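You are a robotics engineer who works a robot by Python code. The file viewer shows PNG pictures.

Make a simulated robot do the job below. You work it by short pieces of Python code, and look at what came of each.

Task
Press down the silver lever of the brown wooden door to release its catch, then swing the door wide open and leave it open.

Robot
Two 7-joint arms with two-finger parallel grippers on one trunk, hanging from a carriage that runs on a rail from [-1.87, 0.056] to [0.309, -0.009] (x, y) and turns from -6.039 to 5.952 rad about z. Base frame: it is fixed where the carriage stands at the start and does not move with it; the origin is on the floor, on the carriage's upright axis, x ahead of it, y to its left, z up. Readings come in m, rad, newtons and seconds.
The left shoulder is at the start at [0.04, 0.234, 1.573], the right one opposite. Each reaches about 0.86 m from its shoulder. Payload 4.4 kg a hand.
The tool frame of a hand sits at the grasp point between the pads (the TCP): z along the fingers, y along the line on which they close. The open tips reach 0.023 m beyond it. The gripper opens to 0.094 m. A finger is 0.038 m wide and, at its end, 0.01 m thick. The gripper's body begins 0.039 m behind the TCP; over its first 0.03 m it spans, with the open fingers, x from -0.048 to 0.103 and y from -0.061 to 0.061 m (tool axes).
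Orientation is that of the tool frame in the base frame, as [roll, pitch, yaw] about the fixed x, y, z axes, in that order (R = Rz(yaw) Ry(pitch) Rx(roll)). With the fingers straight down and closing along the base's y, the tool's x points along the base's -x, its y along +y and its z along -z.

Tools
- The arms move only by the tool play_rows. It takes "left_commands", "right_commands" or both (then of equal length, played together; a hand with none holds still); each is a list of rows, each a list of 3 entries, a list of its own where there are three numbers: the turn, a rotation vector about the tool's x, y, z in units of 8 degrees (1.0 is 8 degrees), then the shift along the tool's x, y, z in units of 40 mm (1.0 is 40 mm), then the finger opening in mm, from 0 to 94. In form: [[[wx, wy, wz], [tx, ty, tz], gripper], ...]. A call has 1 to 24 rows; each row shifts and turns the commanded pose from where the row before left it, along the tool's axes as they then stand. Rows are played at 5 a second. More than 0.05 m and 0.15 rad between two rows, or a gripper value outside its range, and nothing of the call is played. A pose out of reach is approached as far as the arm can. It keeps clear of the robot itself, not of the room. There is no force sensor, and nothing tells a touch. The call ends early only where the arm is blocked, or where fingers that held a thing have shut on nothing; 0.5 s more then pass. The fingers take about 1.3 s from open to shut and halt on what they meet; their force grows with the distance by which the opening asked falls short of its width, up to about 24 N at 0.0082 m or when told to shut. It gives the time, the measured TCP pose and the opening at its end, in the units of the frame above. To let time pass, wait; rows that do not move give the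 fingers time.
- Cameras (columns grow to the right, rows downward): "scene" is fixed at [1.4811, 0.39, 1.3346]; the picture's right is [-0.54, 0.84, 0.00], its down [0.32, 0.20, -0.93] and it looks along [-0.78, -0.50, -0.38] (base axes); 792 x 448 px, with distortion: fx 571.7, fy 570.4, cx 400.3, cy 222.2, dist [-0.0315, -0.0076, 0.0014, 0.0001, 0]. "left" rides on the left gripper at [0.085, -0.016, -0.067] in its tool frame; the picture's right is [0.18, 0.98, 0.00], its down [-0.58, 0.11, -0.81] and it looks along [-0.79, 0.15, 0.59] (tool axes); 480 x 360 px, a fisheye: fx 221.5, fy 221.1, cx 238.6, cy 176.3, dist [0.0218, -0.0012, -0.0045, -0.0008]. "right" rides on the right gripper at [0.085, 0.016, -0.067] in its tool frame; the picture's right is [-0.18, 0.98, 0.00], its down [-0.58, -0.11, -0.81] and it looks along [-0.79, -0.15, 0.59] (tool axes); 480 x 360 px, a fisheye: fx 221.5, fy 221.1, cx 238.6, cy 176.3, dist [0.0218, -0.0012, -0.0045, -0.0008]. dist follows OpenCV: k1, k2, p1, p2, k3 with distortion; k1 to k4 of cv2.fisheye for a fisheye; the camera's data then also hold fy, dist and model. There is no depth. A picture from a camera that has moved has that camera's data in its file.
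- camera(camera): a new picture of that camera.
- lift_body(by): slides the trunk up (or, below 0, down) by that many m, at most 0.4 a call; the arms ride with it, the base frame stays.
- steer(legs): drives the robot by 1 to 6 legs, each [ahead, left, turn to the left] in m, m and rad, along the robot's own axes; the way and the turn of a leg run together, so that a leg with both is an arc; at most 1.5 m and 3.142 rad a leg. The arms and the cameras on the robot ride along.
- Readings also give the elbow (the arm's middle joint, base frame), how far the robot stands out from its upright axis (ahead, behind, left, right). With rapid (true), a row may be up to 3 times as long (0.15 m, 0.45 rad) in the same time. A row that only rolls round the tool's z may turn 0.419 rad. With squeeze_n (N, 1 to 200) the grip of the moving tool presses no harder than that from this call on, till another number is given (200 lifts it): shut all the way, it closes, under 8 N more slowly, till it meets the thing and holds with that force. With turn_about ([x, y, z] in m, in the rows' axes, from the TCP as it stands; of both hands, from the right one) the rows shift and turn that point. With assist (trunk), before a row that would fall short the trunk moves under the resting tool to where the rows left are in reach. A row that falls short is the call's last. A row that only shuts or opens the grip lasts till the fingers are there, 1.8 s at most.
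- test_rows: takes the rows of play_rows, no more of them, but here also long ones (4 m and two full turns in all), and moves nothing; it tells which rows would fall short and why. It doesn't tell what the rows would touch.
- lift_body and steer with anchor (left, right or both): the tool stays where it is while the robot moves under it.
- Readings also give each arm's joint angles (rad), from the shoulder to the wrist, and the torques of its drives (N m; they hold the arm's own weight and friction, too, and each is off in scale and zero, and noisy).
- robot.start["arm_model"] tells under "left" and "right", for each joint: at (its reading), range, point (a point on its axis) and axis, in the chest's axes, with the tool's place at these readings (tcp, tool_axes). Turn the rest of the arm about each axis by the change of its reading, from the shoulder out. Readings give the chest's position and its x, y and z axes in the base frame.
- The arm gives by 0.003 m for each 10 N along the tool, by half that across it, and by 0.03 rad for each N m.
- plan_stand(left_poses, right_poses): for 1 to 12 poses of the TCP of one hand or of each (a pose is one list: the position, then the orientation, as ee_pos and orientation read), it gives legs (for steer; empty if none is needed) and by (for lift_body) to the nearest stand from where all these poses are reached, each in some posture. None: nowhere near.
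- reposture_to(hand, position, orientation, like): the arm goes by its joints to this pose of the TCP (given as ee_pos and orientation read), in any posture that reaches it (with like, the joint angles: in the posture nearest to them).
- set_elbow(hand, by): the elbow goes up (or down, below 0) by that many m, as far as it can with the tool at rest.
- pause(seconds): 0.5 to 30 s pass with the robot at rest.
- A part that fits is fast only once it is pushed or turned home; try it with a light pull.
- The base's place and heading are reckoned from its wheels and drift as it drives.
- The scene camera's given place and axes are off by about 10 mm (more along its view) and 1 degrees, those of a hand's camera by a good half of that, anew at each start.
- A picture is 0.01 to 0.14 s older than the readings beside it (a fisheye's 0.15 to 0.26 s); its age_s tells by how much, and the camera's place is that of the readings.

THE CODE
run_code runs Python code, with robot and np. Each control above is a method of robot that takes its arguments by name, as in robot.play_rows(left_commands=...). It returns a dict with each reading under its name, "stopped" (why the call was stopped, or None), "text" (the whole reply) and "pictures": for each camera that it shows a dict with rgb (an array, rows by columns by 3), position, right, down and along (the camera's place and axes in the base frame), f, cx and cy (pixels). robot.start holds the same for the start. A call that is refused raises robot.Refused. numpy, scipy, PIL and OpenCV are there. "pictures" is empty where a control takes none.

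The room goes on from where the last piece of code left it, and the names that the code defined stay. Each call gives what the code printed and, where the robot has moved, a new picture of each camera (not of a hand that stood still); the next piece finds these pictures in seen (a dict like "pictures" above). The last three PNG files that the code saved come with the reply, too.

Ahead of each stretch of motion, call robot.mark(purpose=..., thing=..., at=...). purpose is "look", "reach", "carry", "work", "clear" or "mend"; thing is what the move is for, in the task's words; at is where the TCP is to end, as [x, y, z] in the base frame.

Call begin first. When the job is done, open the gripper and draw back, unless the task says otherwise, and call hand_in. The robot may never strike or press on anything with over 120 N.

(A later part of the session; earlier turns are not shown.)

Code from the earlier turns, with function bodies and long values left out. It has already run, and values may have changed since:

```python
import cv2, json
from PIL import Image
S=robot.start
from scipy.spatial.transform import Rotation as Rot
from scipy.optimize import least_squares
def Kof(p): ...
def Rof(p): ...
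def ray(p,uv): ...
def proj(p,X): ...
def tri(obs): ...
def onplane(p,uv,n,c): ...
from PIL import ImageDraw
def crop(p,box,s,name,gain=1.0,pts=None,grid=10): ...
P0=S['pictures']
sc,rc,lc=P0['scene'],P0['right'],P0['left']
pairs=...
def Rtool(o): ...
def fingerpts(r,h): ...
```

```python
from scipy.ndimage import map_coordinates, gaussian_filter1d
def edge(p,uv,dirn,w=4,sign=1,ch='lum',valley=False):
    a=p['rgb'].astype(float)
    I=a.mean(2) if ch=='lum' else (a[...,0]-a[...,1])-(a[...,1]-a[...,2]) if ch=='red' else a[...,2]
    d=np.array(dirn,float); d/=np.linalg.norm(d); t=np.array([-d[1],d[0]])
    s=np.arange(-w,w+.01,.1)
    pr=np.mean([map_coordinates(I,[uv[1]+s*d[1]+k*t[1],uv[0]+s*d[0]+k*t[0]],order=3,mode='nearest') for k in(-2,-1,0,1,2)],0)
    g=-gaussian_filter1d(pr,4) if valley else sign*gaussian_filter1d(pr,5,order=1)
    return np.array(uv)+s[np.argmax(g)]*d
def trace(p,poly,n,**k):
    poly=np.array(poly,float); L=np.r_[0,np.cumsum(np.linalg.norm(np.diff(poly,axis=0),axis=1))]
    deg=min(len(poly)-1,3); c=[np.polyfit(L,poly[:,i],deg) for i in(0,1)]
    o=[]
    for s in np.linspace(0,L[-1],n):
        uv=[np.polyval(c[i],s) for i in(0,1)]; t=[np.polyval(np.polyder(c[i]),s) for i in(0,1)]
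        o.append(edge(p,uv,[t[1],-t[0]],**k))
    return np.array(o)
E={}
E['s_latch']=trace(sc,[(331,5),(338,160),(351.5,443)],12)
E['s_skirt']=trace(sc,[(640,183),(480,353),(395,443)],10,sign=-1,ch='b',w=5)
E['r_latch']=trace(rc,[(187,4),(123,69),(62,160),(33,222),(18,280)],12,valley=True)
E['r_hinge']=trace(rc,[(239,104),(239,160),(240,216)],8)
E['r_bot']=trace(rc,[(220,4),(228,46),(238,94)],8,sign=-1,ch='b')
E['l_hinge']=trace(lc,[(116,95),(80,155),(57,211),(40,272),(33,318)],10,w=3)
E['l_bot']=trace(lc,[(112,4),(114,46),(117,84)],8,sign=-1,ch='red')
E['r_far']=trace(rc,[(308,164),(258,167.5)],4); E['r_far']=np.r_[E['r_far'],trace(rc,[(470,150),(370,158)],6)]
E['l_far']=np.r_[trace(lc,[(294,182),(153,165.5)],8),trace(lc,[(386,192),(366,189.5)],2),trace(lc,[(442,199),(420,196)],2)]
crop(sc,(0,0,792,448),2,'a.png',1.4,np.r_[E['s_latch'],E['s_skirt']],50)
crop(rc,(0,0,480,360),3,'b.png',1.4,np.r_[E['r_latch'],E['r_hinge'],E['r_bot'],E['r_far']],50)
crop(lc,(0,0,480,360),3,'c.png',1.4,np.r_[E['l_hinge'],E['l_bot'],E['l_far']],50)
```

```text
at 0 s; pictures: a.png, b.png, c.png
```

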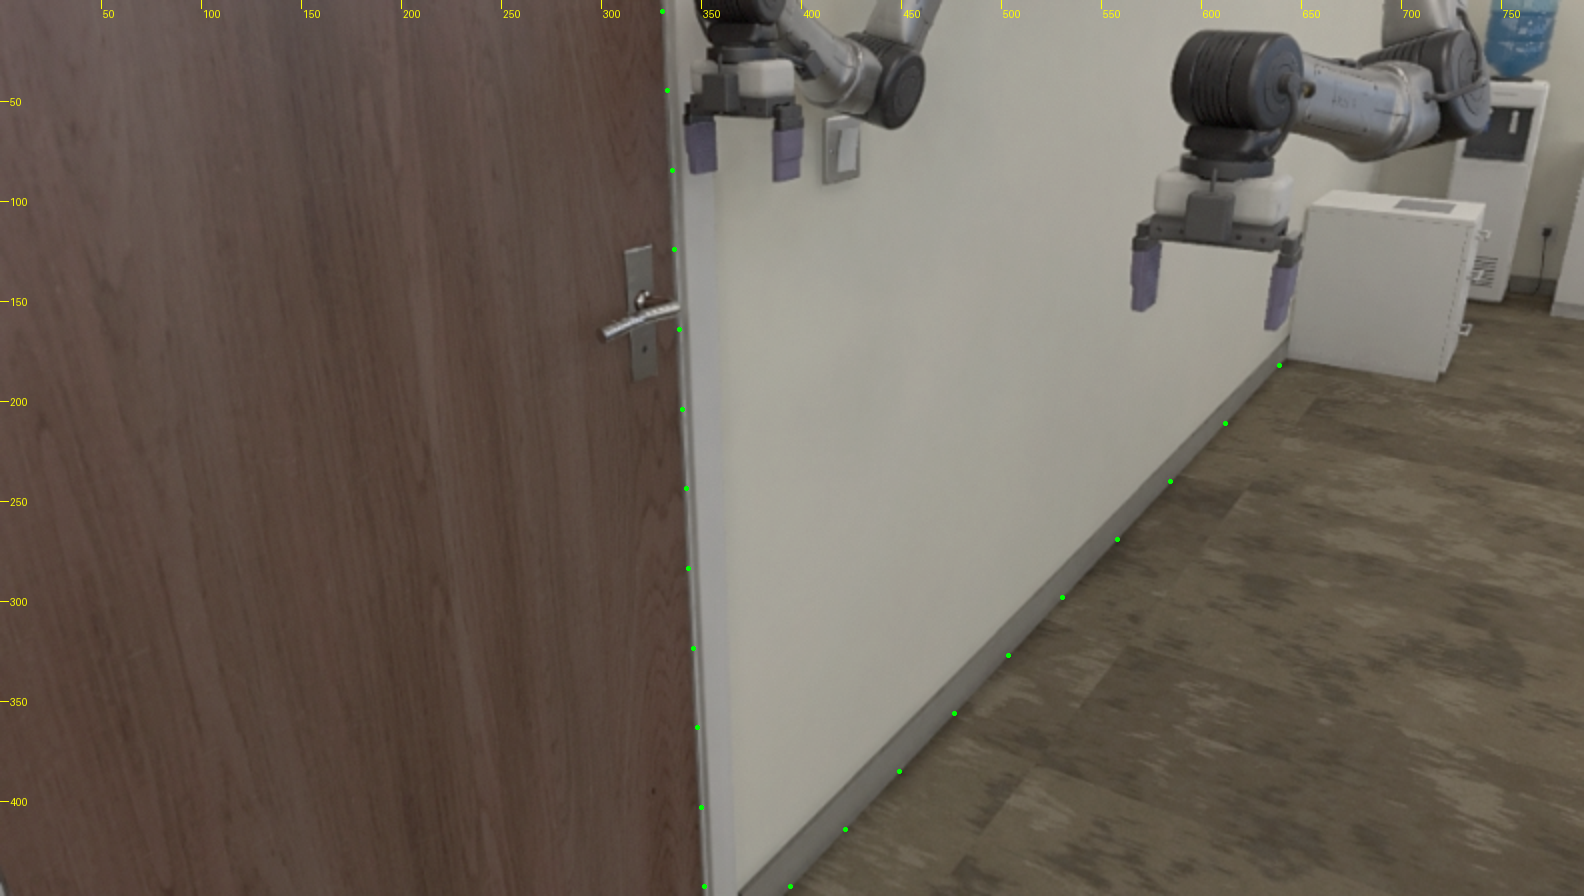

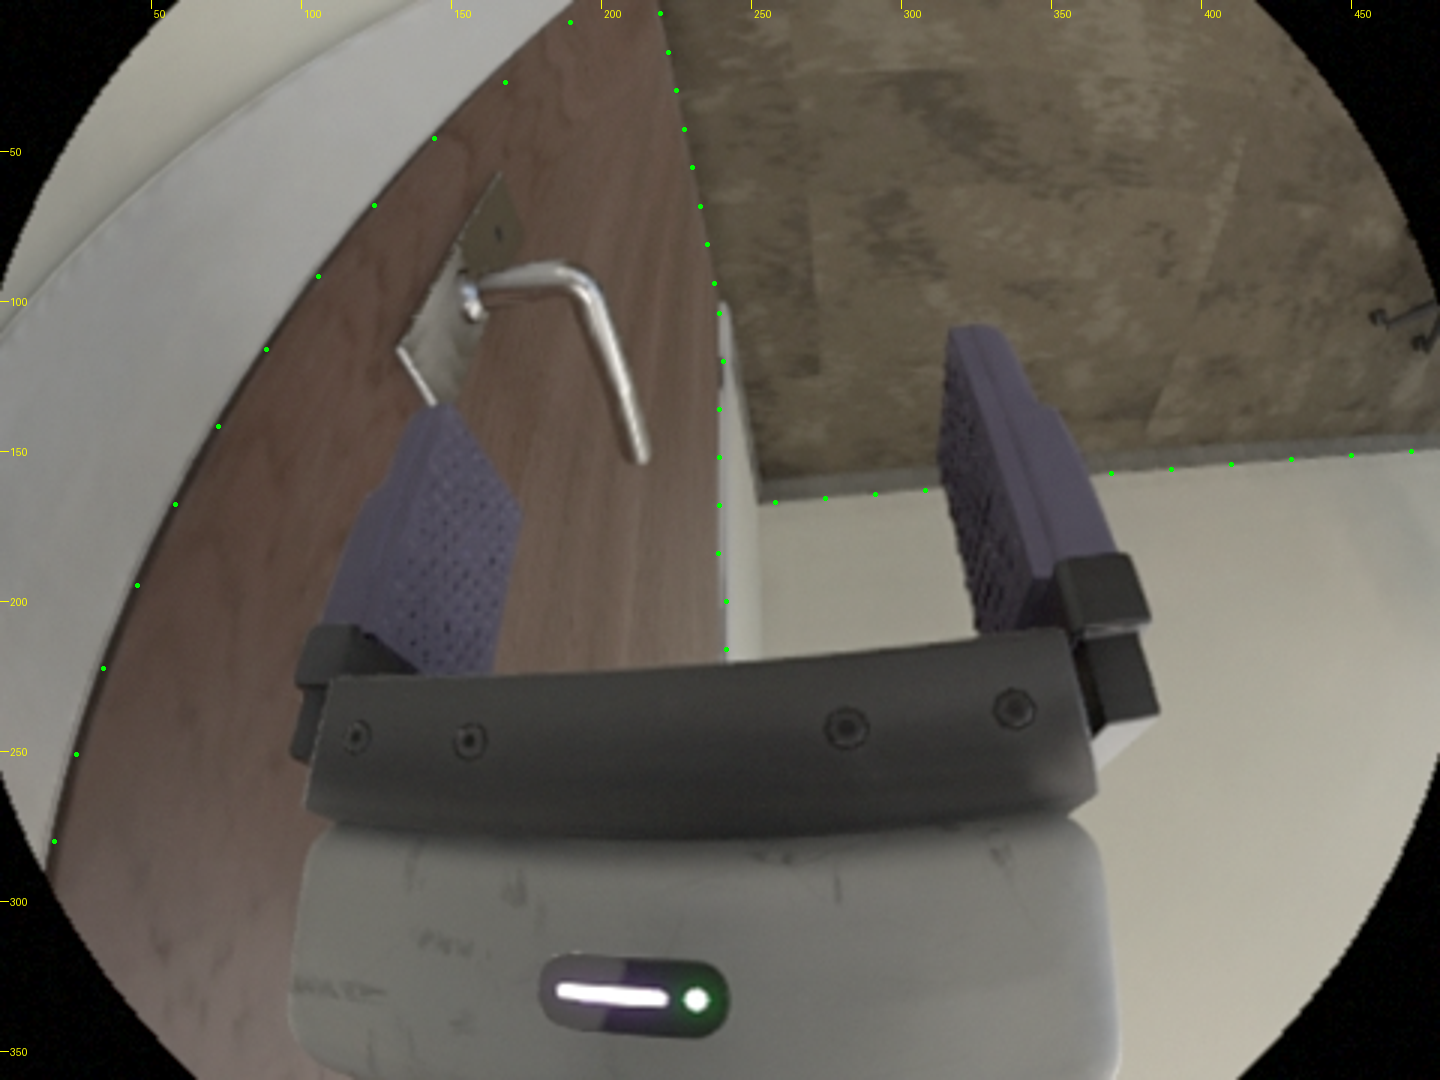

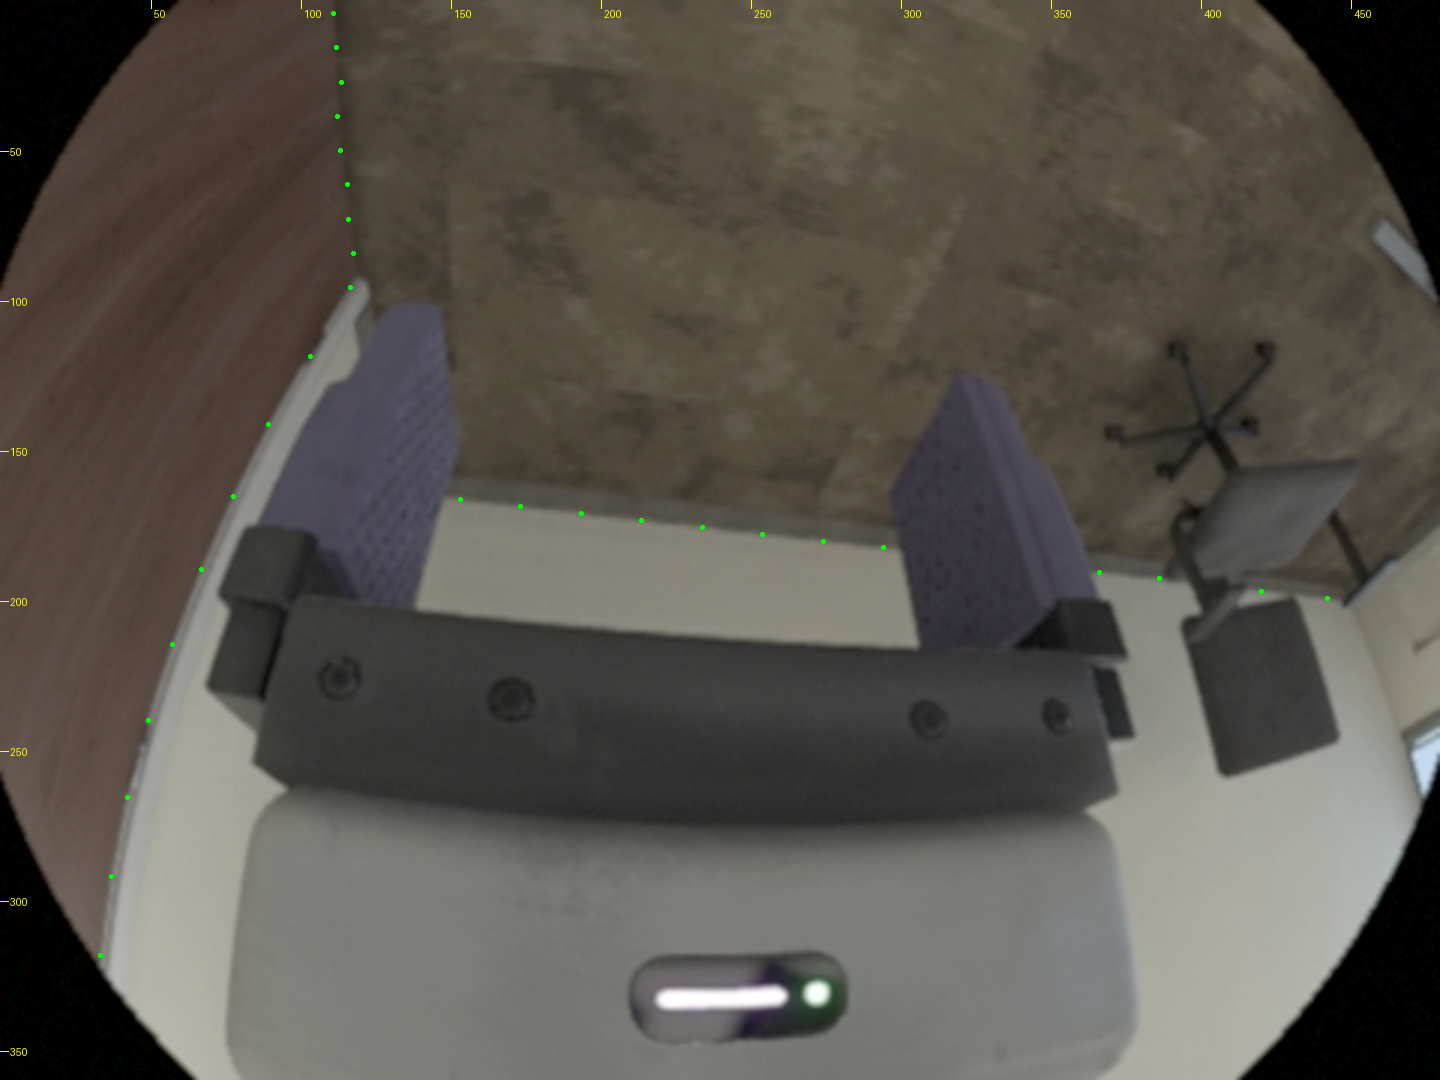

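```python
def ortho(p,o,e1,e2,n1,n2,res):
    a,b=np.meshgrid(np.arange(n1)*res,np.arange(n2)*res)
    X=np.array(o)+a[...,None]*np.array(e1)+b[...,None]*np.array(e2)
    uv=proj(p,X.reshape(-1,3)).reshape(n2,n1,2).astype(np.float32)
    return cv2.remap(p['rgb'],uv[...,0],uv[...,1],cv2.INTER_CUBIC),X
oR,XX=ortho(rc,[.5,-.5,0],[1,0,0],[0,1,0],280,320,.005)
oL,_=ortho(lc,[.5,-.5,0],[1,0,0],[0,1,0],280,320,.005)
def hp(a):
    g=a.astype(np.float32).mean(2); return cv2.GaussianBlur(g,(0,0),1.5)-cv2.GaussianBlur(g,(0,0),10)
gR,gL=hp(oR),hp(oL); FM=[]
for i in range(40,290,25):
    for j in range(40,250,25):
        T=gR[i-16:i+17,j-16:j+17]; W=gL[i-29:i+30,j-29:j+30]
        m=cv2.matchTemplate(W,T,cv2.TM_CCOEFF_NORMED); _,v,_,(b,a)=cv2.minMaxLoc(m)
        if v>.85 and 0<a<26 and 0<b<26 and T.std()<5:
            da=.5*(m[a-1,b]-m[a+1,b])/(m[a-1,b]-2*m[a,b]+m[a+1,b]); db=.5*(m[a,b-1]-m[a,b+1])/(m[a,b-1]-2*m[a,b]+m[a,b+1])
            d=np.array([b+db-13,a+da-13,0])*.005
            FM.append((proj(rc,XX[i,j]),proj(lc,XX[i,j]+d))); 
print(len(FM)); FM=np.array(FM)
E['r_hinge']=E['r_hinge'][[0,2,3,4,5]]
def adj(p,x):
    q=dict(p); R=Rof(p); q['position']=p['position']+R@x[3:6]; R=R@Rot.from_rotvec(x[:3]).as_matrix()
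    q['right'],q['down'],q['along']=R.T; return q
def lres(p,uv,X,d):
    n=np.cross(np.array(X)-p['position'],d); n/=np.linalg.norm(n)
    return np.atleast_1d(ray(p,uv)@n*p['f'])
names=['hx','hy','hz','a','ue','uh','ns','uf','zs','pw','pt','pb','zk','ut','nt','zt','fx','fg','fz']
g0=np.array([.536,-.425,1.01,-.03,-.06,.70,.02,1.33,.08,.02,.06,-.09,-.057,.12,.05,0,.018,.046,.022])
Z=np.array([0,0,1.])
def resid(x,extra=None):
    s,r,l=adj(sc,x[:6]),adj(rc,x[6:12]),adj(lc,x[12:18]); g=dict(zip(names,x[18:]))
    H=np.array([g['hx'],g['hy'],g['hz']]);U=np.array([np.cos(g['a']),np.sin(g['a']),0]);N=np.cross(Z,U)
    D=lambda u,n,z:H+u*U+n*N+z*Z
    o=[x[:3]/.012,x[3:6]/[.008,.008,.015],x[6:9]/.008,x[9:12]/.004,x[12:15]/.008,x[15:18]/.004,[(g['a']+.0298)/.01],
       [(g['fx']-.0185)/.001,(g['fg']-.0465)/.001,(g['fz']-.0225)/.001]]
    w=.7
    o+=[w*lres(s,E['s_latch'],D(g['ue']+.0015,0,0),Z),w*lres(r,E['r_latch'],D(g['ue'],0,0),Z),w*lres(s,E['s_skirt'],D(0,g['ns'],-H[2]),U),
        w*lres(r,E['r_hinge'],D(g['uh'],0,0),Z),w*lres(l,E['l_hinge'],D(g['uh'],0,0),Z),w*lres(s,[(2.7,446.5),(0.5,438)],D(g['uh'],0,0),Z),
        .5*lres(r,E['r_bot'],D(0,0,.008-H[2]),U),.5*lres(l,E['l_bot'],D(0,0,.008-H[2]),U),
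        w*lres(r,E['r_far'],D(g['uf'],0,g['zs']-H[2]),N),w*lres(l,E['l_far'],D(g['uf'],0,g['zs']-H[2]),N)]
    M={'keyhole':D(0,.004,g['zk']),'plate top near(-x)':D(-g['pw'],.002,g['pt']),'plate bot -x':D(-g['pw'],.003,g['pb']),'plate bot +x':D(g['pw'],.003,g['pb']),'tip':D(g['ut'],g['nt'],g['zt']),'hub':D(0,.006,0)}
    for k,X in M.items(): o+=[proj(s,X)-pairs[k][0],proj(r,X)-pairs[k][1]]
    for h,uv in (('right',[(351.3,85.5),(392.6,89.4)]),('left',[(571,152.7),(637,161.8)])):
        t=np.array(S[h+'_ee_pos']); o.append((proj(s,[t+[0,-.0515,-.023],t+[0,.0515,-.023]])-uv).ravel()*1.3)
    for h,c,uv in(('right',r,[(149.5,133.5),(173.7,170),(315.5,108.3),(311.5,152)]),('left',l,[(146,100.5),(152.8,147),(319.5,123.5),(295.3,164.5)])):
        P=np.array([[sx*g['fx'],sy*g['fg'],g['fz']] for sy in(-1,1) for sx in(1,-1)])@Rtool(S[h+'_orientation']).T+S[h+'_ee_pos']
        o.append((proj(c,P)-uv).ravel()*.7)
    o.append((proj(l,onplane(r,FM[:,0],Z,0))-FM[:,1]).ravel())
    if extra: o+=extra(x,g,D,U,N)
    return np.concatenate([np.ravel(a) for a in o])
f=least_squares(resid,np.r_[np.zeros(18),g0],loss='soft_l1',x_scale=.01)
sd=np.sqrt(np.diag(np.linalg.inv(f.jac.T@f.jac)))
print(f.x[:18].reshape(3,6)); print('rms',np.sqrt(np.mean(f.fun**2)),np.abs(f.fun).max())
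for n,v,s_ in zip(names,f.x[18:],sd[18:]): print(n,round(v,4),'+-',round(s_,4))
xb=f.x.copy()
s_=adj(sc,xb[:6]);G=dict(zip(names,xb[18:]));U=np.array([np.cos(G['a']),np.sin(G['a']),0]);N=np.cross(Z,U);H=xb[18:21]
print('switch',onplane(s_,[(412,59),(429,88)],N,N@H+.015))
print('frame outer',onplane(s_,[(359,150)],N,N@H+.02))
l_=adj(lc,xb[12:18]);print('chair wheels',onplane(l_,[(371,144),(392,116),(422,116)],Z,.03))
```

```text
63
[[ 0.0068  0.0012  0.007   0.0033 -0.0061  0.0059]
 [-0.0063 -0.0069 -0.0012  0.0048 -0.0015 -0.0046]
 [ 0.0055  0.0085  0.017   0.0009  0.0017 -0.0008]]
rms 0.4091230082438979 2.815509003048995
hx 0.5289 +- 0.0015
hy -0.4182 +- 0.0014
hz 1.0218 +- 0.0021
a -0.0341 +- 0.0045
ue -0.0619 +- 0.0012
uh 0.7173 +- 0.003
ns 0.0103 +- 0.0061
uf 1.4708 +- 0.3407
zs -0.0109 +- 0.2644
pw 0.0193 +- 0.001
pt 0.057 +- 0.0022
pb -0.0897 +- 0.0023
zk -0.0551 +- 0.0025
ut 0.1161 +- 0.0026
nt 0.0502 +- 0.0019
zt -0.0027 +- 0.0027
fx 0.0179 +- 0.0005
fg 0.0465 +- 0.0008
fz 0.0226 +- 0.0009
switch [[ 0.1799 -0.3912  1.1871]
 [ 0.0948 -0.3883  1.1027]]
frame outer [ 0.4157 -0.3943  0.9993]
chair wheels [[1.369  1.4815 0.03  ]
 [1.054  1.4786 0.03  ]
 [0.9524 1.785  0.03  ]]
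at 0 s; pictures: none, as the robot has not moved
```

```python
AM=S['arm_model']
def fk(q,base,h='right'):
    m=AM[h]; R=Rot.from_rotvec([0,0,base[2]]).as_matrix(); t=np.array([base[0],base[1],base[3]]); pts=[];ax=[]
    for i in range(7):
        p=np.array(m['point'][i]);a=np.array(m['axis'][i]);a=a/np.linalg.norm(a)
        pts.append(R@p+t);ax.append(R@a)
        Ri=Rot.from_rotvec(a*(q[i]-m['at'][i])).as_matrix()
        t=t+R@(p-Ri@p);R=R@Ri
    return R@np.array(m['tcp'])+t,R@np.array(m['tool_axes']).T,np.array(pts),np.array(ax)
def jac(q,base,h='right'):
    p,R,pts,ax=fk(q,base,h); return np.r_[np.cross(ax,p-pts).T,ax.T]
LIM=np.array(AM['right']['range'])
def ik(q,base,p,R,it=30):
    q=np.array(q,float)
    for _ in range(it):
        pc,Rc,pts,ax=fk(q,base); e=np.r_[p-pc,Rot.from_matrix(R@Rc.T).as_rotvec()*.3]
        if np.linalg.norm(e)<1e-4: break
        J=np.r_[np.cross(ax,pc-pts).T,ax.T*.3]
        q=np.clip(q+J.T@np.linalg.solve(J@J.T+1e-4*np.eye(6),e),LIM[:,0],LIM[:,1])
    return q,np.linalg.norm(e)
def Rz(a): return Rot.from_rotvec([0,0,a]).as_matrix()
rad=np.radians
HG=H+G['uh']*U+.005*N
def dpt(u,n,z,phi): return HG+Rz(-phi)@(H+u*U+n*N+z*Z-HG)
def grasp(th,phi,psi=0,al=0,ug=.08,ng=.046,back=0):
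    R0=np.stack([-U,-Z,-N],1)
    R0=Rot.from_rotvec(U*al).as_matrix()@Rz(psi)@R0
    Rl=Rot.from_rotvec(N*th).as_matrix()
    p=H+Rl@(ug*U+ng*N-back*R0[:,2])
    return HG+Rz(-phi)@(p-HG),Rz(-phi)@Rl@R0
def boxd(P,lo,hi):
    d=np.maximum(np.maximum(lo-P,P-hi),0); return np.linalg.norm(d,axis=1)
def clear(q,base,phi):
    p,R,pts,ax=fk(q,base); s=np.linspace(0,1,12)[:,None]
    P=np.r_[pts[1]+(pts[3]-pts[1])*s,pts[3]+(pts[5]-pts[3])*s]
    Pd=(P-HG)@Rz(-phi)+HG-H; d=boxd(np.c_[Pd@U,Pd@N],np.array([G['ue'],-.045]),np.array([G['uh'],0]))
    Pw=P-H; w=boxd(np.c_[Pw@U,Pw@N],np.array([-3,-.2]),np.array([G['ue'],.02]))
    return round(d.min()-.055,3),round(w.min()-.055,3)
def interp(A,B,n):
    rv=Rot.from_matrix(A[1].T@B[1]).as_rotvec()
    return [(A[0]+(B[0]-A[0])*s,A[1]@Rot.from_rotvec(rv*s).as_matrix()) for s in np.linspace(0,1,n+1)[1:]]
q0=np.array(AM['right']['at'])
print(grasp(0,0)[0],grasp(rad(40),0)[0],grasp(0,rad(22))[0],grasp(0,0,rad(10),rad(20))[1][:,2])
for bx,th,dz in [(0,25,-.25),(0,35,-.25),(0,45,-.25),(0,45,-.18),(0,55,-.2),(0.05,35,-.25),(0.05,45,-.25),(0,35,-.32)]:
  for psi,al in[(0,0),(10,0),(10,15)]:
    base=[bx,-.03*bx,rad(th),1.573+dz]; q=q0.copy(); A=fk(q,base)[:2]; out=[]
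    for nm,B,phi in[('g',grasp(0,0,rad(psi),rad(al)),0),('p',grasp(rad(45),0,rad(psi),rad(al)),0),('20',grasp(0,rad(20),rad(psi),rad(al)),rad(20)),('26',grasp(0,rad(26),rad(psi),rad(al)),rad(26))]:
        for p,R in interp(A,B,12): q,e=ik(q,base,p,R)
        A=B; out.append(f"{nm} e{e:.3f} c{tuple(map(float,clear(q,base,phi)))}"+(f" {np.round(q,2)}" if nm in('g','26') else ''))
    print(bx,th,dz,psi,al,' | '.join(out))
```

```text
[ 0.6104 -0.3749  1.0218] [ 0.5917 -0.3743  0.9704] [ 0.6802 -0.1414  1.0218] [ 0.142  -0.9308 -0.3368]
0 25 -0.25 0 0 g e0.008 c(0.025, 0.006) [ 1.56  0.87 -2.57  1.45  1.05 -2.01  1.22] | p e0.000 c(0.043, 0.024) | 20 e0.074 c(-0.004, 0.134) | 26 e1.376 c(0.352, 0.115) [-1.15 -0.4  -2.57  0.03 -2.86 -2.01  3.  ]
0 25 -0.25 10 0 g e0.004 c(0.008, -0.011) [ 1.57  0.92 -2.57  1.56  0.86 -2.01  1.2 ] | p e0.000 c(0.021, 0.002) | 20 e0.048 c(-0.02, 0.134) | 26 e0.071 c(0.12, 0.134) [ 0.88 -0.17 -2.57  0.03  1.31 -2.01  0.13]
0 25 -0.25 10 15 g e0.017 c(-0.025, -0.055) [ 1.21  1.16 -1.85  1.65  0.56 -2.01  0.97] | p e0.000 c(-0.023, -0.053) | 20 e0.000 c(-0.055, 0.134) | 26 e0.020 c(-0.023, 0.134) [ 1.34  0.15 -2.55  0.37  1.64 -2.01  0.88]
0 35 -0.25 0 0 g e0.021 c(0.018, 0.006) [ 1.57  1.14 -2.57  1.56  1.   -2.01  1.27] | p e0.000 c(0.044, 0.032) | 20 e0.066 c(-0.025, 0.162) | 26 e0.146 c(-0.021, 0.162) [ 1.26  0.33 -2.57  0.35  1.65 -2.01  0.82]
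0 35 -0.25 10 0 g e0.018 c(0.002, -0.013) [ 1.58  1.19 -2.57  1.66  0.8  -2.01  1.24] | p e0.000 c(0.02, 0.007) | 20 e0.046 c(-0.033, 0.162) | 26 e0.068 c(-0.019, 0.162) [ 1.31  0.34 -2.57  0.47  1.61 -2.01  0.87]
0 35 -0.25 10 15 g e0.018 c(-0.031, -0.055) [ 0.72  1.41 -1.39  1.76  0.53 -2.01  1.  ] | p e0.000 c(-0.033, -0.055) | 20 e0.000 c(-0.055, 0.162) | 26 e0.000 c(-0.052, 0.162) [ 1.47  0.45 -2.57  0.76  1.74 -2.01  1.12]
0 45 -0.25 0 0 g e0.035 c(0.004, -0.007) [ 1.37  1.46 -2.33  1.64  0.85 -2.01  1.25] | p e0.000 c(0.056, 0.051) | 20 e0.056 c(-0.032, 0.194) | 26 e0.085 c(-0.038, 0.194) [ 1.36  0.6  -2.57  0.66  1.84 -2.01  1.06]
0 45 -0.25 10 0 g e0.037 c(-0.015, -0.032) [ 0.85  1.52 -1.8   1.74  0.62 -2.01  1.18] | p e0.000 c(0.007, -0.005) | 20 e0.044 c(-0.038, 0.194) | 26 e0.060 c(-0.048, 0.194) [ 1.43  0.64 -2.57  0.86  1.71 -2.01  1.12]
0 45 -0.25 10 15 g e0.000 c(-0.023, -0.041) [-0.24  1.64 -0.68  1.83  0.76 -1.88  1.25] | p e0.000 c(-0.029, -0.049) | 20 e0.000 c(-0.055, 0.165) | 26 e0.000 c(-0.055, 0.194) [ 1.52  0.76 -2.5   1.03  1.69 -2.01  1.28]
0 45 -0.18 0 0 g e0.008 c(0.027, 0.015) [ 0.77  1.33 -1.81  1.45  0.84 -2.01  1.27] | p e0.000 c(0.058, 0.044) | 20 e0.014 c(-0.009, 0.194) | 26 e0.066 c(0.019, 0.194) [ 0.89  0.35 -2.57  0.03  1.82 -2.01  0.62]
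0 45 -0.18 10 0 g e0.011 c(0.007, -0.009) [ 0.5   1.36 -1.52  1.54  0.6  -2.01  1.22] | p e0.000 c(0.024, 0.007) | 20 e0.001 c(-0.019, 0.194) | 26 e0.029 c(-0.011, 0.194) [ 1.15  0.5  -2.57  0.45  1.7  -2.01  0.94]
0 45 -0.18 10 15 g e0.000 c(-0.027, -0.055) [-0.39  1.35 -0.41  1.66  0.48 -1.94  1.1 ] | p e0.000 c(-0.011, -0.043) | 20 e0.001 c(-0.055, 0.17) | 26 e0.000 c(-0.055, 0.194) [ 1.24  0.7  -2.23  0.78  1.52 -2.01  1.2 ]
0 55 -0.2 0 0 g e0.000 c(0.055, 0.05) [-0.16  1.51 -1.    1.55  0.93 -1.93  1.37] | p e0.000 c(0.057, 0.046) | 20 e0.002 c(-0.009, 0.231) | 26 e0.039 c(-0.02, 0.231) [ 1.23  0.79 -2.57  0.7   1.9  -2.01  1.12]
0 55 -0.2 10 0 g e0.000 c(0.052, 0.047) [-0.32  1.53 -0.89  1.64  0.78 -1.91  1.39] | p e0.000 c(0.047, 0.037) | 20 e0.000 c(-0.019, 0.228) | 26 e0.014 c(-0.029, 0.231) [ 1.3   0.83 -2.57  0.88  1.74 -2.01  1.18]
0 55 -0.2 10 15 g e0.000 c(-0.014, -0.055) [-1.15  1.15  0.39  1.75  0.39 -1.94  1.04] | p e0.000 c(-0.005, -0.025) | 20 e0.007 c(-0.055, 0.171) | 26 e0.000 c(-0.055, 0.231) [ 1.29  1.03 -2.2   1.06  1.53 -2.01  1.34]
0.05 35 -0.25 0 0 g e0.053 c(-0.001, 0.01) [ 1.6   1.2  -2.57  1.74  1.02 -2.01  1.41] | p e0.003 c(0.027, 0.035) | 20 e0.066 c(-0.053, 0.162) | 26 e0.101 c(-0.049, 0.162) [ 1.42  0.4  -2.57  0.76  1.92 -2.01  1.19]
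0.05 35 -0.25 10 0 g e0.054 c(-0.014, -0.005) [ 1.59  1.24 -2.57  1.83  0.81 -2.01  1.36] | p e0.000 c(0.003, 0.012) | 20 e0.055 c(-0.055, 0.162) | 26 e0.077 c(-0.054, 0.162) [ 1.47  0.42 -2.57  0.93  1.79 -2.01  1.21]
0.05 35 -0.25 10 15 g e0.032 c(-0.055, -0.055) [ 0.87  1.46 -1.63  1.92  0.6  -2.01  1.16] | p e0.000 c(-0.045, -0.041) | 20 e0.000 c(-0.055, 0.153) | 26 e0.000 c(-0.055, 0.162) [ 1.56  0.53 -2.54  1.09  1.79 -2.01  1.36]
0.05 45 -0.25 0 0 g e0.050 c(-0.008, 0.008) [ 1.55  1.5  -2.56  1.81  0.91 -2.01  1.4 ] | p e0.000 c(0.041, 0.058) | 20 e0.057 c(-0.049, 0.194) | 26 e0.079 c(-0.055, 0.194) [ 1.49  0.68 -2.57  1.03  1.96 -2.01  1.35]
0.05 45 -0.25 10 0 g e0.055 c(-0.023, -0.01) [ 1.02  1.55 -2.04  1.89  0.68 -2.01  1.33] | p e0.000 c(0.014, 0.032) | 20 e0.053 c(-0.05, 0.193) | 26 e0.064 c(-0.055, 0.194) [ 1.52  0.69 -2.57  1.15  1.8  -2.01  1.36]
0.05 45 -0.25 10 15 g e0.000 c(-0.023, -0.009) [-0.2   1.68 -0.82  1.98  0.8  -1.89  1.42] | p e0.000 c(-0.03, -0.019) | 20 e0.000 c(-0.055, 0.161) | 26 e0.000 c(-0.055, 0.194) [ 1.59  0.82 -2.51  1.29  1.74 -2.01  1.48]
0 35 -0.32 0 0 g e0.091 c(-0.022, -0.04) [ 1.84  1.27 -2.57  1.72  0.88 -2.01  1.14] | p e0.051 c(0.001, -0.014) | 20 e0.105 c(-0.04, 0.162) | 26 e0.129 c(-0.033, 0.162) [ 1.45  0.38 -2.57  0.54  1.75 -2.01  0.9 ]
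0 35 -0.32 10 0 g e0.078 c(-0.041, -0.055) [ 1.83  1.34 -2.57  1.82  0.64 -2.01  1.05] | p e0.022 c(-0.029, -0.049) | 20 e0.087 c(-0.047, 0.162) | 26 e0.101 c(-0.044, 0.162) [ 1.55  0.42 -2.57  0.8   1.67 -2.01  0.99]
0 35 -0.32 10 15 g e0.044 c(-0.035, -0.055) [ 1.18  1.51 -1.73  1.89  0.56 -2.01  0.92] | p e0.000 c(-0.04, -0.055) | 20 e0.014 c(-0.055, 0.157) | 26 e0.030 c(-0.055, 0.162) [ 1.66  0.51 -2.57  0.96  1.75 -2.01  1.16]
at 0 s; pictures: none, as the robot has not moved
```

```python
def grasp(th,phi,psi=0,al=0,ug=.08,ng=.052,back=-.003):
    R0=np.stack([-U,-Z,-N],1)
    R0=Rot.from_rotvec(U*al).as_matrix()@Rz(psi)@R0
    Rl=Rot.from_rotvec(N*th).as_matrix()
    p=H+Rl@(ug*U+ng*N-back*R0[:,2])
    return HG+Rz(-phi)@(p-HG),Rz(-phi)@Rl@R0
def Rpush(head,pitch):
    return Rz(head)@Rot.from_rotvec([0,pitch,0]).as_matrix()@np.array([[0,0,1],[0,1,0],[-1,0,0.]])
TH=.04
def push(phi,head,pitch,zt,ut=-.02,gap=0):
    R=Rpush(head,pitch); c=dpt(ut,-TH-gap,zt-H[2],phi)
    return c-R@np.array([-.018,.009,.0225]),R
def rows_from(A,poses,grips):
    rows=[];p,R=A
    if np.isscalar(grips): grips=[grips]*len(poses)
    for (p2,R2),g in zip(poses,grips):
        rows.append([(Rot.from_matrix(R.T@R2).as_rotvec()/rad(8)).tolist(),(R.T@(p2-p)/.04).tolist(),float(g)]);p,R=p2,R2
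    return rows
def sim(bx,th,dz,psi,al,ph1,zt,pit=15,verbose=False,th2=None):
    base=[bx,-.03*bx,rad(th),1.573+dz]; q=q0.copy(); A=fk(q,base)[:2]; ps,a=rad(psi),rad(al); p1=rad(ph1);pit=rad(pit)
    seq=[('pre',grasp(0,0,ps,a,back=.08),0),('g',grasp(0,0,ps,a),0),('p',grasp(rad(45),0,ps,a),0),('p4',grasp(rad(45),rad(4),ps,a),rad(4)),('pull',grasp(0,p1,ps,a),p1),('rel',grasp(0,p1,ps,a,back=.05),p1),
         ('rnd',(dpt(-.11,.07,zt-H[2]-.04,p1),interp(grasp(0,p1,ps,a),push(p1,rad(-8),pit,zt),3)[1][1]),p1),('rnd2',push(p1,rad(-8),pit,zt,-.09,.025),p1),('hook',push(p1,rad(-8),pit,zt),p1),
         ('35',push(rad(35),rad(8),pit,zt),rad(35)),('55',push(rad(55),rad(22),pit,zt),rad(55)),('st',None,rad(55)),('72',push(rad(72),rad(30),pit,zt,.01),rad(72)),('88',push(rad(88),rad(28),pit,zt,.04),rad(88))]
    o=[]
    for nm,B,phi in seq:
        cs=[];es=[];ms=[]
        if B is None:
            b0=np.array(base);b1=np.array([.305,-.009,rad(th2 or th),base[3]]);st=[(b0+(b1-b0)*s,A) for s in np.linspace(0,1,8)];B=A
        else: st=[(base,X) for X in interp(A,B,6)]
        for base,(p,R) in st:
            q,e=ik(q,base,p,R,12);cs.append(clear(q,base,phi));es.append(e);ms.append(np.minimum(q-LIM[:,0],LIM[:,1]-q).min())
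        A=B;cs=np.array(cs);o.append((nm,max(es),cs[-1,0] if nm in('pull','p4') else cs[:,0].min(),cs[:,1].min(),ms[-1]))
        if verbose: print('  ',nm,np.round(o[-1][1:],3),np.round(q,2),np.round(fk(q,base)[2][3],3))
    a_=np.array([x[1:] for x in o]); n=[x[0] for x in o]
    return f"err {a_[:,0].max():.3f}@{n[a_[:,0].argmax()]} door {a_[:,1].min():.3f}@{n[a_[:,1].argmin()]} wall {a_[:,2].min():.3f}@{n[a_[:,2].argmin()]} lim {a_[:,3].min():.2f}@{n[a_[:,3].argmin()]}"
import time;t=time.time()
for bx,th,dz in[(0,30,-.2),(0,45,-.12),(0,45,-.2),(0,60,-.1),(0.05,55,0),(-.08,60,-.18),(0,75,-.1)]:
    for psi,al in[(10,30),(10,45)]:
        print(bx,th,dz,psi,al,sim(bx,th,dz,psi,al,16,1.2))
print(time.time()-t)
print(sim(0,50,-.12,10,35,16,1.2,verbose=True))
A=(np.array(S['right_ee_pos']),Rtool(S['right_orientation']))
r=robot.test_rows(right_commands=rows_from(A,interp(A,grasp(0,0,rad(10),rad(40),back=.12),10),45));print(r)
```

```text
0 30 -0.2 10 30 err 0.155@rnd2 door 0.053@pull wall -0.049@pre lim 0.00@pre
0 30 -0.2 10 45 err 0.135@rnd2 door -0.055@pull wall -0.055@pre lim 0.00@pre
0 45 -0.12 10 30 err 0.064@rnd door -0.055@pull wall -0.055@g lim 0.00@pre
0 45 -0.12 10 45 err 0.047@rnd2 door -0.055@pull wall -0.055@pre lim 0.00@p4
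0 45 -0.2 10 30 err 0.162@rnd2 door -0.055@pull wall -0.055@p lim 0.00@p4
0 45 -0.2 10 45 err 0.157@rnd2 door -0.055@pull wall -0.055@pre lim 0.00@p4
0 60 -0.1 10 30 err 0.099@rnd2 door -0.055@pull wall -0.041@g lim 0.00@pull
0 60 -0.1 10 45 err 0.038@rnd2 door -0.055@rel wall -0.055@rnd2 lim 0.00@rel
0.05 55 0 10 30 err 0.089@rnd2 door -0.018@pull wall -0.055@rnd2 lim 0.00@rel
0.05 55 0 10 45 err 0.063@rnd2 door -0.027@pull wall -0.055@rnd2 lim 0.00@rnd2
-0.08 60 -0.18 10 30 err 0.064@rnd2 door -0.053@rnd wall -0.035@g lim 0.00@pull
-0.08 60 -0.18 10 45 err 0.068@rnd2 door -0.049@rel wall -0.055@rnd2 lim 0.00@rel
0 75 -0.1 10 30 err 0.132@rnd2 door -0.055@rel wall -0.020@rnd2 lim 0.00@pre
0 75 -0.1 10 45 err 0.132@rnd2 door -0.050@pull wall -0.022@rnd lim 0.00@rnd
1.9864070415496826
   pre [ 0.033  0.037 -0.055  0.033] [-0.65  0.88  0.32  1.84  0.17 -1.97  0.75] [ 0.357 -0.398  1.251]
   g [ 0.     0.024 -0.055  0.281] [-0.7   0.86  0.34  1.63  0.15 -1.73  0.73] [ 0.343 -0.406  1.252]
   p [ 0.     0.02  -0.055  0.128] [-0.42  0.91  0.05  1.26  0.48 -1.88  0.17] [ 0.392 -0.36   1.232]
   p4 [ 0.     0.003 -0.017  0.021] [-0.28  0.88  0.    1.24  0.47 -1.99  0.21] [ 0.402 -0.333  1.214]
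   pull [ 0.024 -0.055  0.012  0.   ] [ 0.02  0.95 -0.29  1.4   0.44 -2.01  1.06] [ 0.457 -0.287  1.23 ]
   rel [ 0.022 -0.055  0.056  0.   ] [ 0.37  1.13 -0.83  1.44  0.83 -2.01  1.31] [ 0.512 -0.265  1.292]
   rnd [ 0.045 -0.055  0.017  0.   ] [ 0.1   1.37 -0.99  2.51  0.16 -2.01  2.16] [ 0.5   -0.331  1.354]
   rnd2 [ 0.056 -0.016 -0.014  0.   ] [-0.29  1.62 -1.5   2.51 -0.75 -2.01  2.73] [ 0.492 -0.362  1.44 ]
   hook [ 0.042  0.028 -0.011  0.03 ] [-0.06  1.77 -1.51  2.48 -0.56 -1.92  2.77] [ 0.494 -0.356  1.498]
   35 [ 0.     0.099 -0.007  0.178] [ 0.25  1.49 -1.07  2.33 -0.38 -1.58  2.09] [ 0.508 -0.337  1.402]
   55 [0.    0.121 0.027 0.886] [ 0.65  1.08 -0.95  1.63 -0.22 -0.92  1.62] [ 0.536 -0.222  1.306]
   st [0.    0.121 0.132 0.165] [ 0.44  0.88 -1.12  2.35 -0.56 -1.77  1.53] [ 0.797 -0.208  1.223]
   72 [0.    0.115 0.214 0.708] [ 0.67  0.96 -1.01  1.81 -0.27 -1.07  1.54] [ 0.837 -0.193  1.278]
   88 [0.    0.097 0.215 1.001] [ 0.92  0.8  -1.01  1.04 -0.17 -0.53  1.45] [ 0.852 -0.111  1.297]
err 0.056@rnd2 door -0.055@pull wall -0.055@pre lim 0.00@pull
{'stopped': None, 'text': 'every row is in reach', 'every row is in reach': '', 'pictures': {}}
at 0 s; pictures: scene
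```

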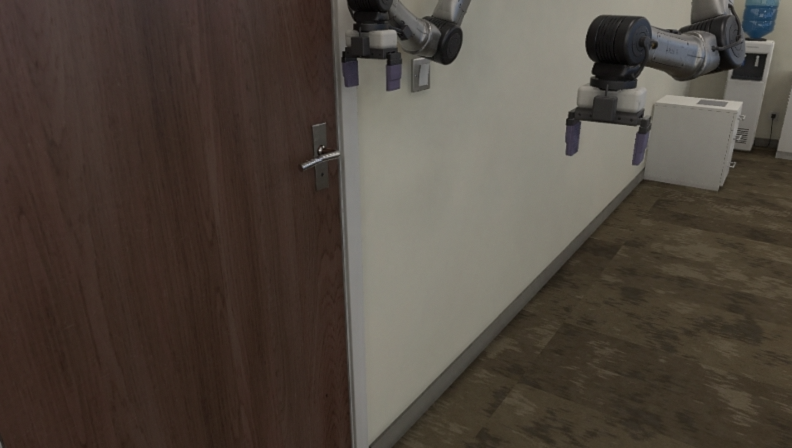

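```python
def ik(q,base,p,R,it=30,h='left',qr=None,k=0):
    q=np.array(q,float)
    for i in range(it):
        pc,Rc,pts,ax=fk(q,base,h); e=np.r_[p-pc,Rot.from_matrix(R@Rc.T).as_rotvec()*.3]
        if np.linalg.norm(e)<1e-4 and i>0: break
        J=np.r_[np.cross(ax,pc-pts).T,ax.T*.3]
        dq=J.T@np.linalg.solve(J@J.T+1e-4*np.eye(6),e)
        if k and i==0:
            n=np.linalg.svd(J)[2][-1]; dq=dq+k*n*(n@(qr-q))
        q=np.clip(q+dq,LIM[:,0],LIM[:,1])
    return q,np.linalg.norm(e)
def clear(q,base,phi,h='left'):
    p,R,pts,ax=fk(q,base,h); s=np.linspace(0,1,12)[:,None]
    P=np.r_[pts[1]+(pts[3]-pts[1])*s,pts[3]+(pts[5]-pts[3])*s]
    Pd=(P-HG)@Rz(-phi)+HG-H; d=boxd(np.c_[Pd@U,Pd@N],np.array([G['ue'],-.045]),np.array([G['uh'],0]))
    Pw=P-H; w=boxd(np.c_[Pw@U,Pw@N],np.array([-3,-.2]),np.array([G['ue'],.02]))
    return round(d.min()-.055,3),round(w.min()-.055,3)
qL0=np.array(AM['left']['at'])
def Rpush(head,pitch,roll=0):
    return Rz(head)@Rot.from_rotvec([0,pitch,0]).as_matrix()@np.array([[0,0,1],[0,1,0],[-1,0,0.]])@Rz(roll)
def push(phi,head,pitch,zt,ut=-.02,gap=0,roll=0):
    R=Rpush(head,pitch,roll); c=dpt(ut,-TH-gap,zt-H[2],phi); n=Rz(-phi)@N
    tip=np.array([[x,y,.0225] for x in(-.018,.018) for y in(-.009,.009)])@R.T
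    return c-R[:,2]*.0225-n*((tip@n).max()-.0225*R[:,2]@n),R
def simL(bx,th,dz,psi,al,ph1,zt,pit=15,roll=-45,verbose=False,k=0):
    b0=[0,0,0,1.573]; base=[bx,-.03*bx,rad(th),1.573+dz]; q=qL0.copy(); A=fk(q,base,'left')[:2]; ps,a=rad(psi),rad(al); p1=rad(ph1);pit=rad(pit);ro=rad(roll)
    hk=lambda ut,gap: push(p1,-p1+rad(10),pit,zt,ut,gap,ro)
    seq=[('pre',grasp(0,0,ps,a,back=.12),0),('g',grasp(0,0,ps,a),0),('p',grasp(rad(45),0,ps,a),0),('p4',grasp(rad(45),rad(4),ps,a),rad(4)),('pull',grasp(0,p1,ps,a),p1),('rel',grasp(0,p1,ps,a,back=.05),p1),
         ('rnd',(dpt(-.11,.07,zt-H[2]-.04,p1),interp(grasp(0,p1,ps,a),hk(0,0),3)[1][1]),p1),('rnd2',hk(-.09,.025),p1),('hook',hk(-.02,0),p1),
         ('38',push(rad(38),rad(-12),pit,zt,roll=ro),rad(38)),('48',push(rad(48),rad(-8),pit,zt,roll=ro),rad(48)),('60',push(rad(60),rad(-3),pit,zt,roll=ro),rad(60)),('74',push(rad(74),rad(2),pit,zt,roll=ro),rad(74)),('88',push(rad(88),rad(5),pit,zt,roll=ro),rad(88))]
    o=[];ph0=0
    for nm,B,phi in seq:
        cs=[];es=[];ms=[]
        for (p,R),f_ in zip(interp(A,B,8),np.linspace(ph0,phi,9)[1:]):
            q,e=ik(q,base,p,R,12,'left',qL0,k);cs.append(clear(q,base,f_));es.append(e);ms.append(np.minimum(q-LIM[:,0],LIM[:,1]-q).min())
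        A=B;ph0=phi;cs=np.array(cs);o.append((nm,max(es),cs[:,0].min(),cs[:,1].min(),min(ms)))
        if verbose: print('  ',nm,np.round(o[-1][1:],3),np.round(q,2),np.round(fk(q,base,'left')[2][3],3),np.round(fk(q,base,'left')[2][5],3))
    a_=np.array([x[1:] for x in o]); n=[x[0] for x in o]
    return f"err {a_[:,0].max():.3f}@{n[a_[:,0].argmax()]} door {a_[:,1].min():.3f}@{n[a_[:,1].argmin()]} wall {a_[:,2].min():.3f}@{n[a_[:,2].argmin()]} lim {a_[:,3].min():.2f}@{n[a_[:,3].argmin()]}"
for bx,th,dz in[(.305,-10,-.2),(.305,-20,-.15),(.305,-20,-.2),(.305,-30,-.12),(.27,-30,-.15),(.23,-45,-.15),(.2,-60,-.15)]:
    for psi,al in[(0,0),(0,30),(0,45)]:
        print(bx,th,dz,psi,al,simL(bx,th,dz,psi,al,25,1.15),'||',simL(bx,th,dz,psi,al,25,1.15,k=.2))
print(simL(.305,-20,-.15,0,30,25,1.15,verbose=True))
print(simL(.305,-20,-.15,0,30,25,1.15,verbose=True,k=.2))
```

```text
0.305 -10 -0.2 0 0 err 0.138@38 door 0.093@38 wall 0.171@p lim 0.00@pre || err 0.129@hook door 0.091@38 wall 0.179@p lim 0.00@pre
0.305 -10 -0.2 0 30 err 0.093@rnd door 0.086@38 wall 0.168@g lim 0.00@pre || err 0.129@hook door 0.090@38 wall 0.169@g lim 0.00@pre
0.305 -10 -0.2 0 45 err 0.094@rnd door 0.086@38 wall 0.150@g lim 0.00@pre || err 0.097@rnd door 0.086@38 wall 0.153@g lim 0.00@pre
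0.305 -20 -0.15 0 0 err 0.070@rnd2 door 0.086@38 wall 0.171@p lim 0.00@g || err 0.072@hook door 0.086@38 wall 0.179@p lim 0.00@g
0.305 -20 -0.15 0 30 err 0.092@rnd2 door 0.086@38 wall 0.167@g lim 0.00@g || err 0.086@rnd2 door 0.086@38 wall 0.167@g lim 0.00@g
0.305 -20 -0.15 0 45 err 0.105@rnd2 door 0.086@38 wall 0.148@g lim 0.00@g || err 0.094@rnd2 door 0.086@38 wall 0.149@g lim 0.00@g
0.305 -20 -0.2 0 0 err 0.118@rnd2 door 0.086@38 wall 0.170@p lim 0.00@g || err 0.114@rnd2 door 0.084@60 wall 0.174@p lim 0.00@g
0.305 -20 -0.2 0 30 err 0.134@rnd2 door 0.086@38 wall 0.167@g lim 0.00@g || err 0.129@rnd2 door 0.084@60 wall 0.167@g lim 0.00@g
0.305 -20 -0.2 0 45 err 0.125@rnd door 0.086@38 wall 0.148@g lim 0.00@pre || err 0.127@rnd door 0.083@48 wall 0.148@g lim 0.00@pre
0.305 -30 -0.12 0 0 err 0.037@rnd2 door 0.086@38 wall 0.171@p lim 0.00@g || err 0.051@rnd2 door 0.086@38 wall 0.178@p lim 0.00@g
0.305 -30 -0.12 0 30 err 0.074@rnd2 door 0.086@38 wall 0.166@g lim 0.00@p || err 0.076@rnd2 door 0.086@38 wall 0.166@g lim 0.00@p
0.305 -30 -0.12 0 45 err 0.093@rnd2 door 0.086@38 wall 0.147@g lim 0.00@p || err 0.088@rnd2 door 0.086@38 wall 0.147@g lim 0.00@p
0.27 -30 -0.15 0 0 err 0.106@rnd2 door 0.086@38 wall 0.170@p lim 0.00@g || err 0.106@rnd2 door 0.086@38 wall 0.175@p lim 0.00@g
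0.27 -30 -0.15 0 30 err 0.123@rnd2 door 0.086@38 wall 0.166@g lim 0.00@p || err 0.119@rnd2 door 0.086@38 wall 0.166@g lim 0.00@p
0.27 -30 -0.15 0 45 err 0.131@rnd2 door 0.086@38 wall 0.147@g lim 0.00@p || err 0.126@rnd2 door 0.086@38 wall 0.147@g lim 0.00@p
0.23 -45 -0.15 0 0 err 0.164@rnd2 door 0.086@38 wall 0.170@p lim 0.00@rnd || err 0.156@rnd2 door 0.086@38 wall 0.172@p lim 0.00@g
0.23 -45 -0.15 0 30 err 0.071@rnd door 0.086@38 wall 0.166@g lim 0.00@rnd || err 0.110@rnd2 door 0.084@38 wall 0.166@g lim 0.00@rnd
0.23 -45 -0.15 0 45 err 0.085@rnd door 0.086@38 wall 0.147@g lim 0.00@rnd || err 0.085@rnd door 0.084@38 wall 0.147@g lim 0.00@rnd
0.2 -60 -0.15 0 0 err 0.210@rnd2 door 0.035@pre wall 0.134@pre lim 0.00@rnd || err 0.200@rnd2 door 0.035@pre wall 0.134@pre lim 0.00@p
0.2 -60 -0.15 0 30 err 0.083@rnd2 door 0.024@pre wall 0.125@pre lim 0.00@rnd || err 0.084@rnd2 door 0.024@pre wall 0.125@pre lim 0.00@rnd
0.2 -60 -0.15 0 45 err 0.094@rnd2 door 0.016@pre wall 0.121@pre lim 0.00@rnd || err 0.094@rnd2 door 0.016@pre wall 0.121@pre lim 0.00@rnd
   pre [0.    0.241 0.256 0.055] [-0.1  -0.35 -0.42  1.91  0.46 -1.3   0.63] [0.37  0.068 1.074] [ 0.619 -0.125  1.163]
   g [0.002 0.135 0.167 0.   ] [ 0.07 -0.4  -0.52  1.43  0.46 -0.95  0.64] [0.417 0.029 1.087] [ 0.616 -0.231  1.101]
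   p [0.003 0.135 0.17  0.   ] [ 0.18 -0.4  -0.4   1.1   0.94 -1.1   0.89] [0.451 0.019 1.093] [ 0.649 -0.231  1.021]
   p4 [0.    0.135 0.193 0.008] [ 0.14 -0.32 -0.4   1.23  0.98 -1.23  0.9 ] [0.45  0.05  1.078] [ 0.664 -0.191  1.022]
   pull [0.    0.134 0.256 0.144] [ 0.12  0.17 -0.33  1.74  1.21 -1.49  0.31] [0.51  0.221 1.058] [0.761 0.016 1.101]
   rel [0.    0.14  0.457 0.449] [ 0.13  0.24 -0.25  1.8   1.29 -1.56  0.34] [0.523 0.246 1.064] [0.782 0.057 1.128]
   rnd [0.039 0.134 0.431 0.   ] [-0.91 -0.07 -0.36  2.51  0.1  -0.69  0.47] [0.152 0.258 1.17 ] [0.433 0.091 1.164]
   rnd2 [0.092 0.143 0.255 0.   ] [-1.15 -0.4  -0.81  2.14  0.29  0.32 -0.44] [0.085 0.142 1.267] [ 0.305 -0.081  1.172]
   hook [0.053 0.088 0.224 0.   ] [-0.79 -0.4  -0.84  2.16  1.5   0.6  -1.5 ] [0.156 0.116 1.171] [ 0.387 -0.114  1.197]
   38 [0.    0.086 0.241 0.009] [-0.69 -0.18 -0.52  2.49  2.17  0.65 -1.86] [0.197 0.194 1.123] [0.466 0.025 1.198]
   48 [0.016 0.095 0.377 0.   ] [-0.5   0.07 -0.19  2.51  2.58  0.82 -1.86] [0.287 0.27  1.08 ] [0.551 0.111 1.19 ]
   60 [0.006 0.102 0.473 0.   ] [-0.28  0.4   0.06  2.33  2.86  0.89 -1.7 ] [0.412 0.359 1.084] [0.672 0.196 1.198]
   74 [0.019 0.112 0.537 0.   ] [ 0.12  0.94 -0.28  1.83  2.86  0.82 -1.12] [0.578 0.456 1.199] [0.839 0.259 1.198]
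   88 [0.033 0.122 0.537 0.   ] [ 0.86  0.87 -0.93  1.02  2.86  0.47 -0.91] [0.713 0.378 1.267] [1.018 0.284 1.198]
err 0.092@rnd2 door 0.086@38 wall 0.167@g lim 0.00@g
   pre [0.    0.241 0.256 0.064] [-0.09 -0.34 -0.43  1.91  0.47 -1.29  0.64] [0.373 0.071 1.073] [ 0.619 -0.125  1.163]
   g [0.003 0.136 0.167 0.   ] [ 0.07 -0.4  -0.52  1.43  0.46 -0.95  0.64] [0.417 0.029 1.087] [ 0.616 -0.23   1.1  ]
   p [0.009 0.136 0.17  0.   ] [ 0.17 -0.4  -0.39  1.1   0.93 -1.11  0.89] [0.451 0.02  1.093] [ 0.65  -0.228  1.018]
   p4 [0.006 0.136 0.196 0.   ] [ 0.1  -0.4  -0.27  1.23  0.87 -1.31  0.83] [0.432 0.03  1.087] [ 0.664 -0.19   1.021]
   pull [0.    0.134 0.256 0.034] [ 0.08 -0.04 -0.12  1.74  1.03 -1.7   0.21] [0.473 0.161 1.052] [0.761 0.016 1.101]
   rel [0.    0.138 0.45  0.197] [ 0.1   0.   -0.03  1.8   1.1  -1.81  0.24] [0.486 0.174 1.053] [0.782 0.057 1.128]
   rnd [0.039 0.134 0.43  0.   ] [-0.95 -0.2  -0.3   2.51  0.27 -0.72  0.24] [0.131 0.215 1.187] [0.432 0.09  1.165]
   rnd2 [0.086 0.143 0.253 0.   ] [-1.15 -0.4  -0.82  2.14  0.4   0.33 -0.54] [0.085 0.142 1.267] [ 0.304 -0.083  1.175]
   hook [0.074 0.111 0.243 0.   ] [-0.92 -0.4  -0.79  2.17  1.41  0.42 -1.46] [0.127 0.127 1.202] [ 0.367 -0.094  1.179]
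   38 [0.015 0.086 0.246 0.   ] [-0.62 -0.06 -0.58  2.49  2.1   0.78 -1.74] [0.226 0.226 1.104] [0.466 0.025 1.198]
   48 [0.015 0.095 0.377 0.   ] [-0.4   0.4  -0.39  2.51  2.4   1.05 -1.49] [0.365 0.361 1.089] [0.552 0.112 1.19 ]
   60 [0.006 0.102 0.473 0.   ] [-0.22  0.87 -0.26  2.33  2.69  1.08 -1.1 ] [0.495 0.47  1.175] [0.672 0.196 1.198]
   74 [0.005 0.112 0.537 0.   ] [ 0.24  1.09 -0.53  1.83  2.86  0.86 -0.87] [0.601 0.477 1.247] [0.839 0.259 1.198]
   88 [0.03  0.122 0.537 0.   ] [ 0.9   0.88 -1.01  1.01  2.86  0.48 -0.85] [0.715 0.38  1.274] [1.018 0.284 1.198]
err 0.086@rnd2 door 0.086@38 wall 0.167@g lim 0.00@g
at 0 s; pictures: none, as the robot has not moved
```

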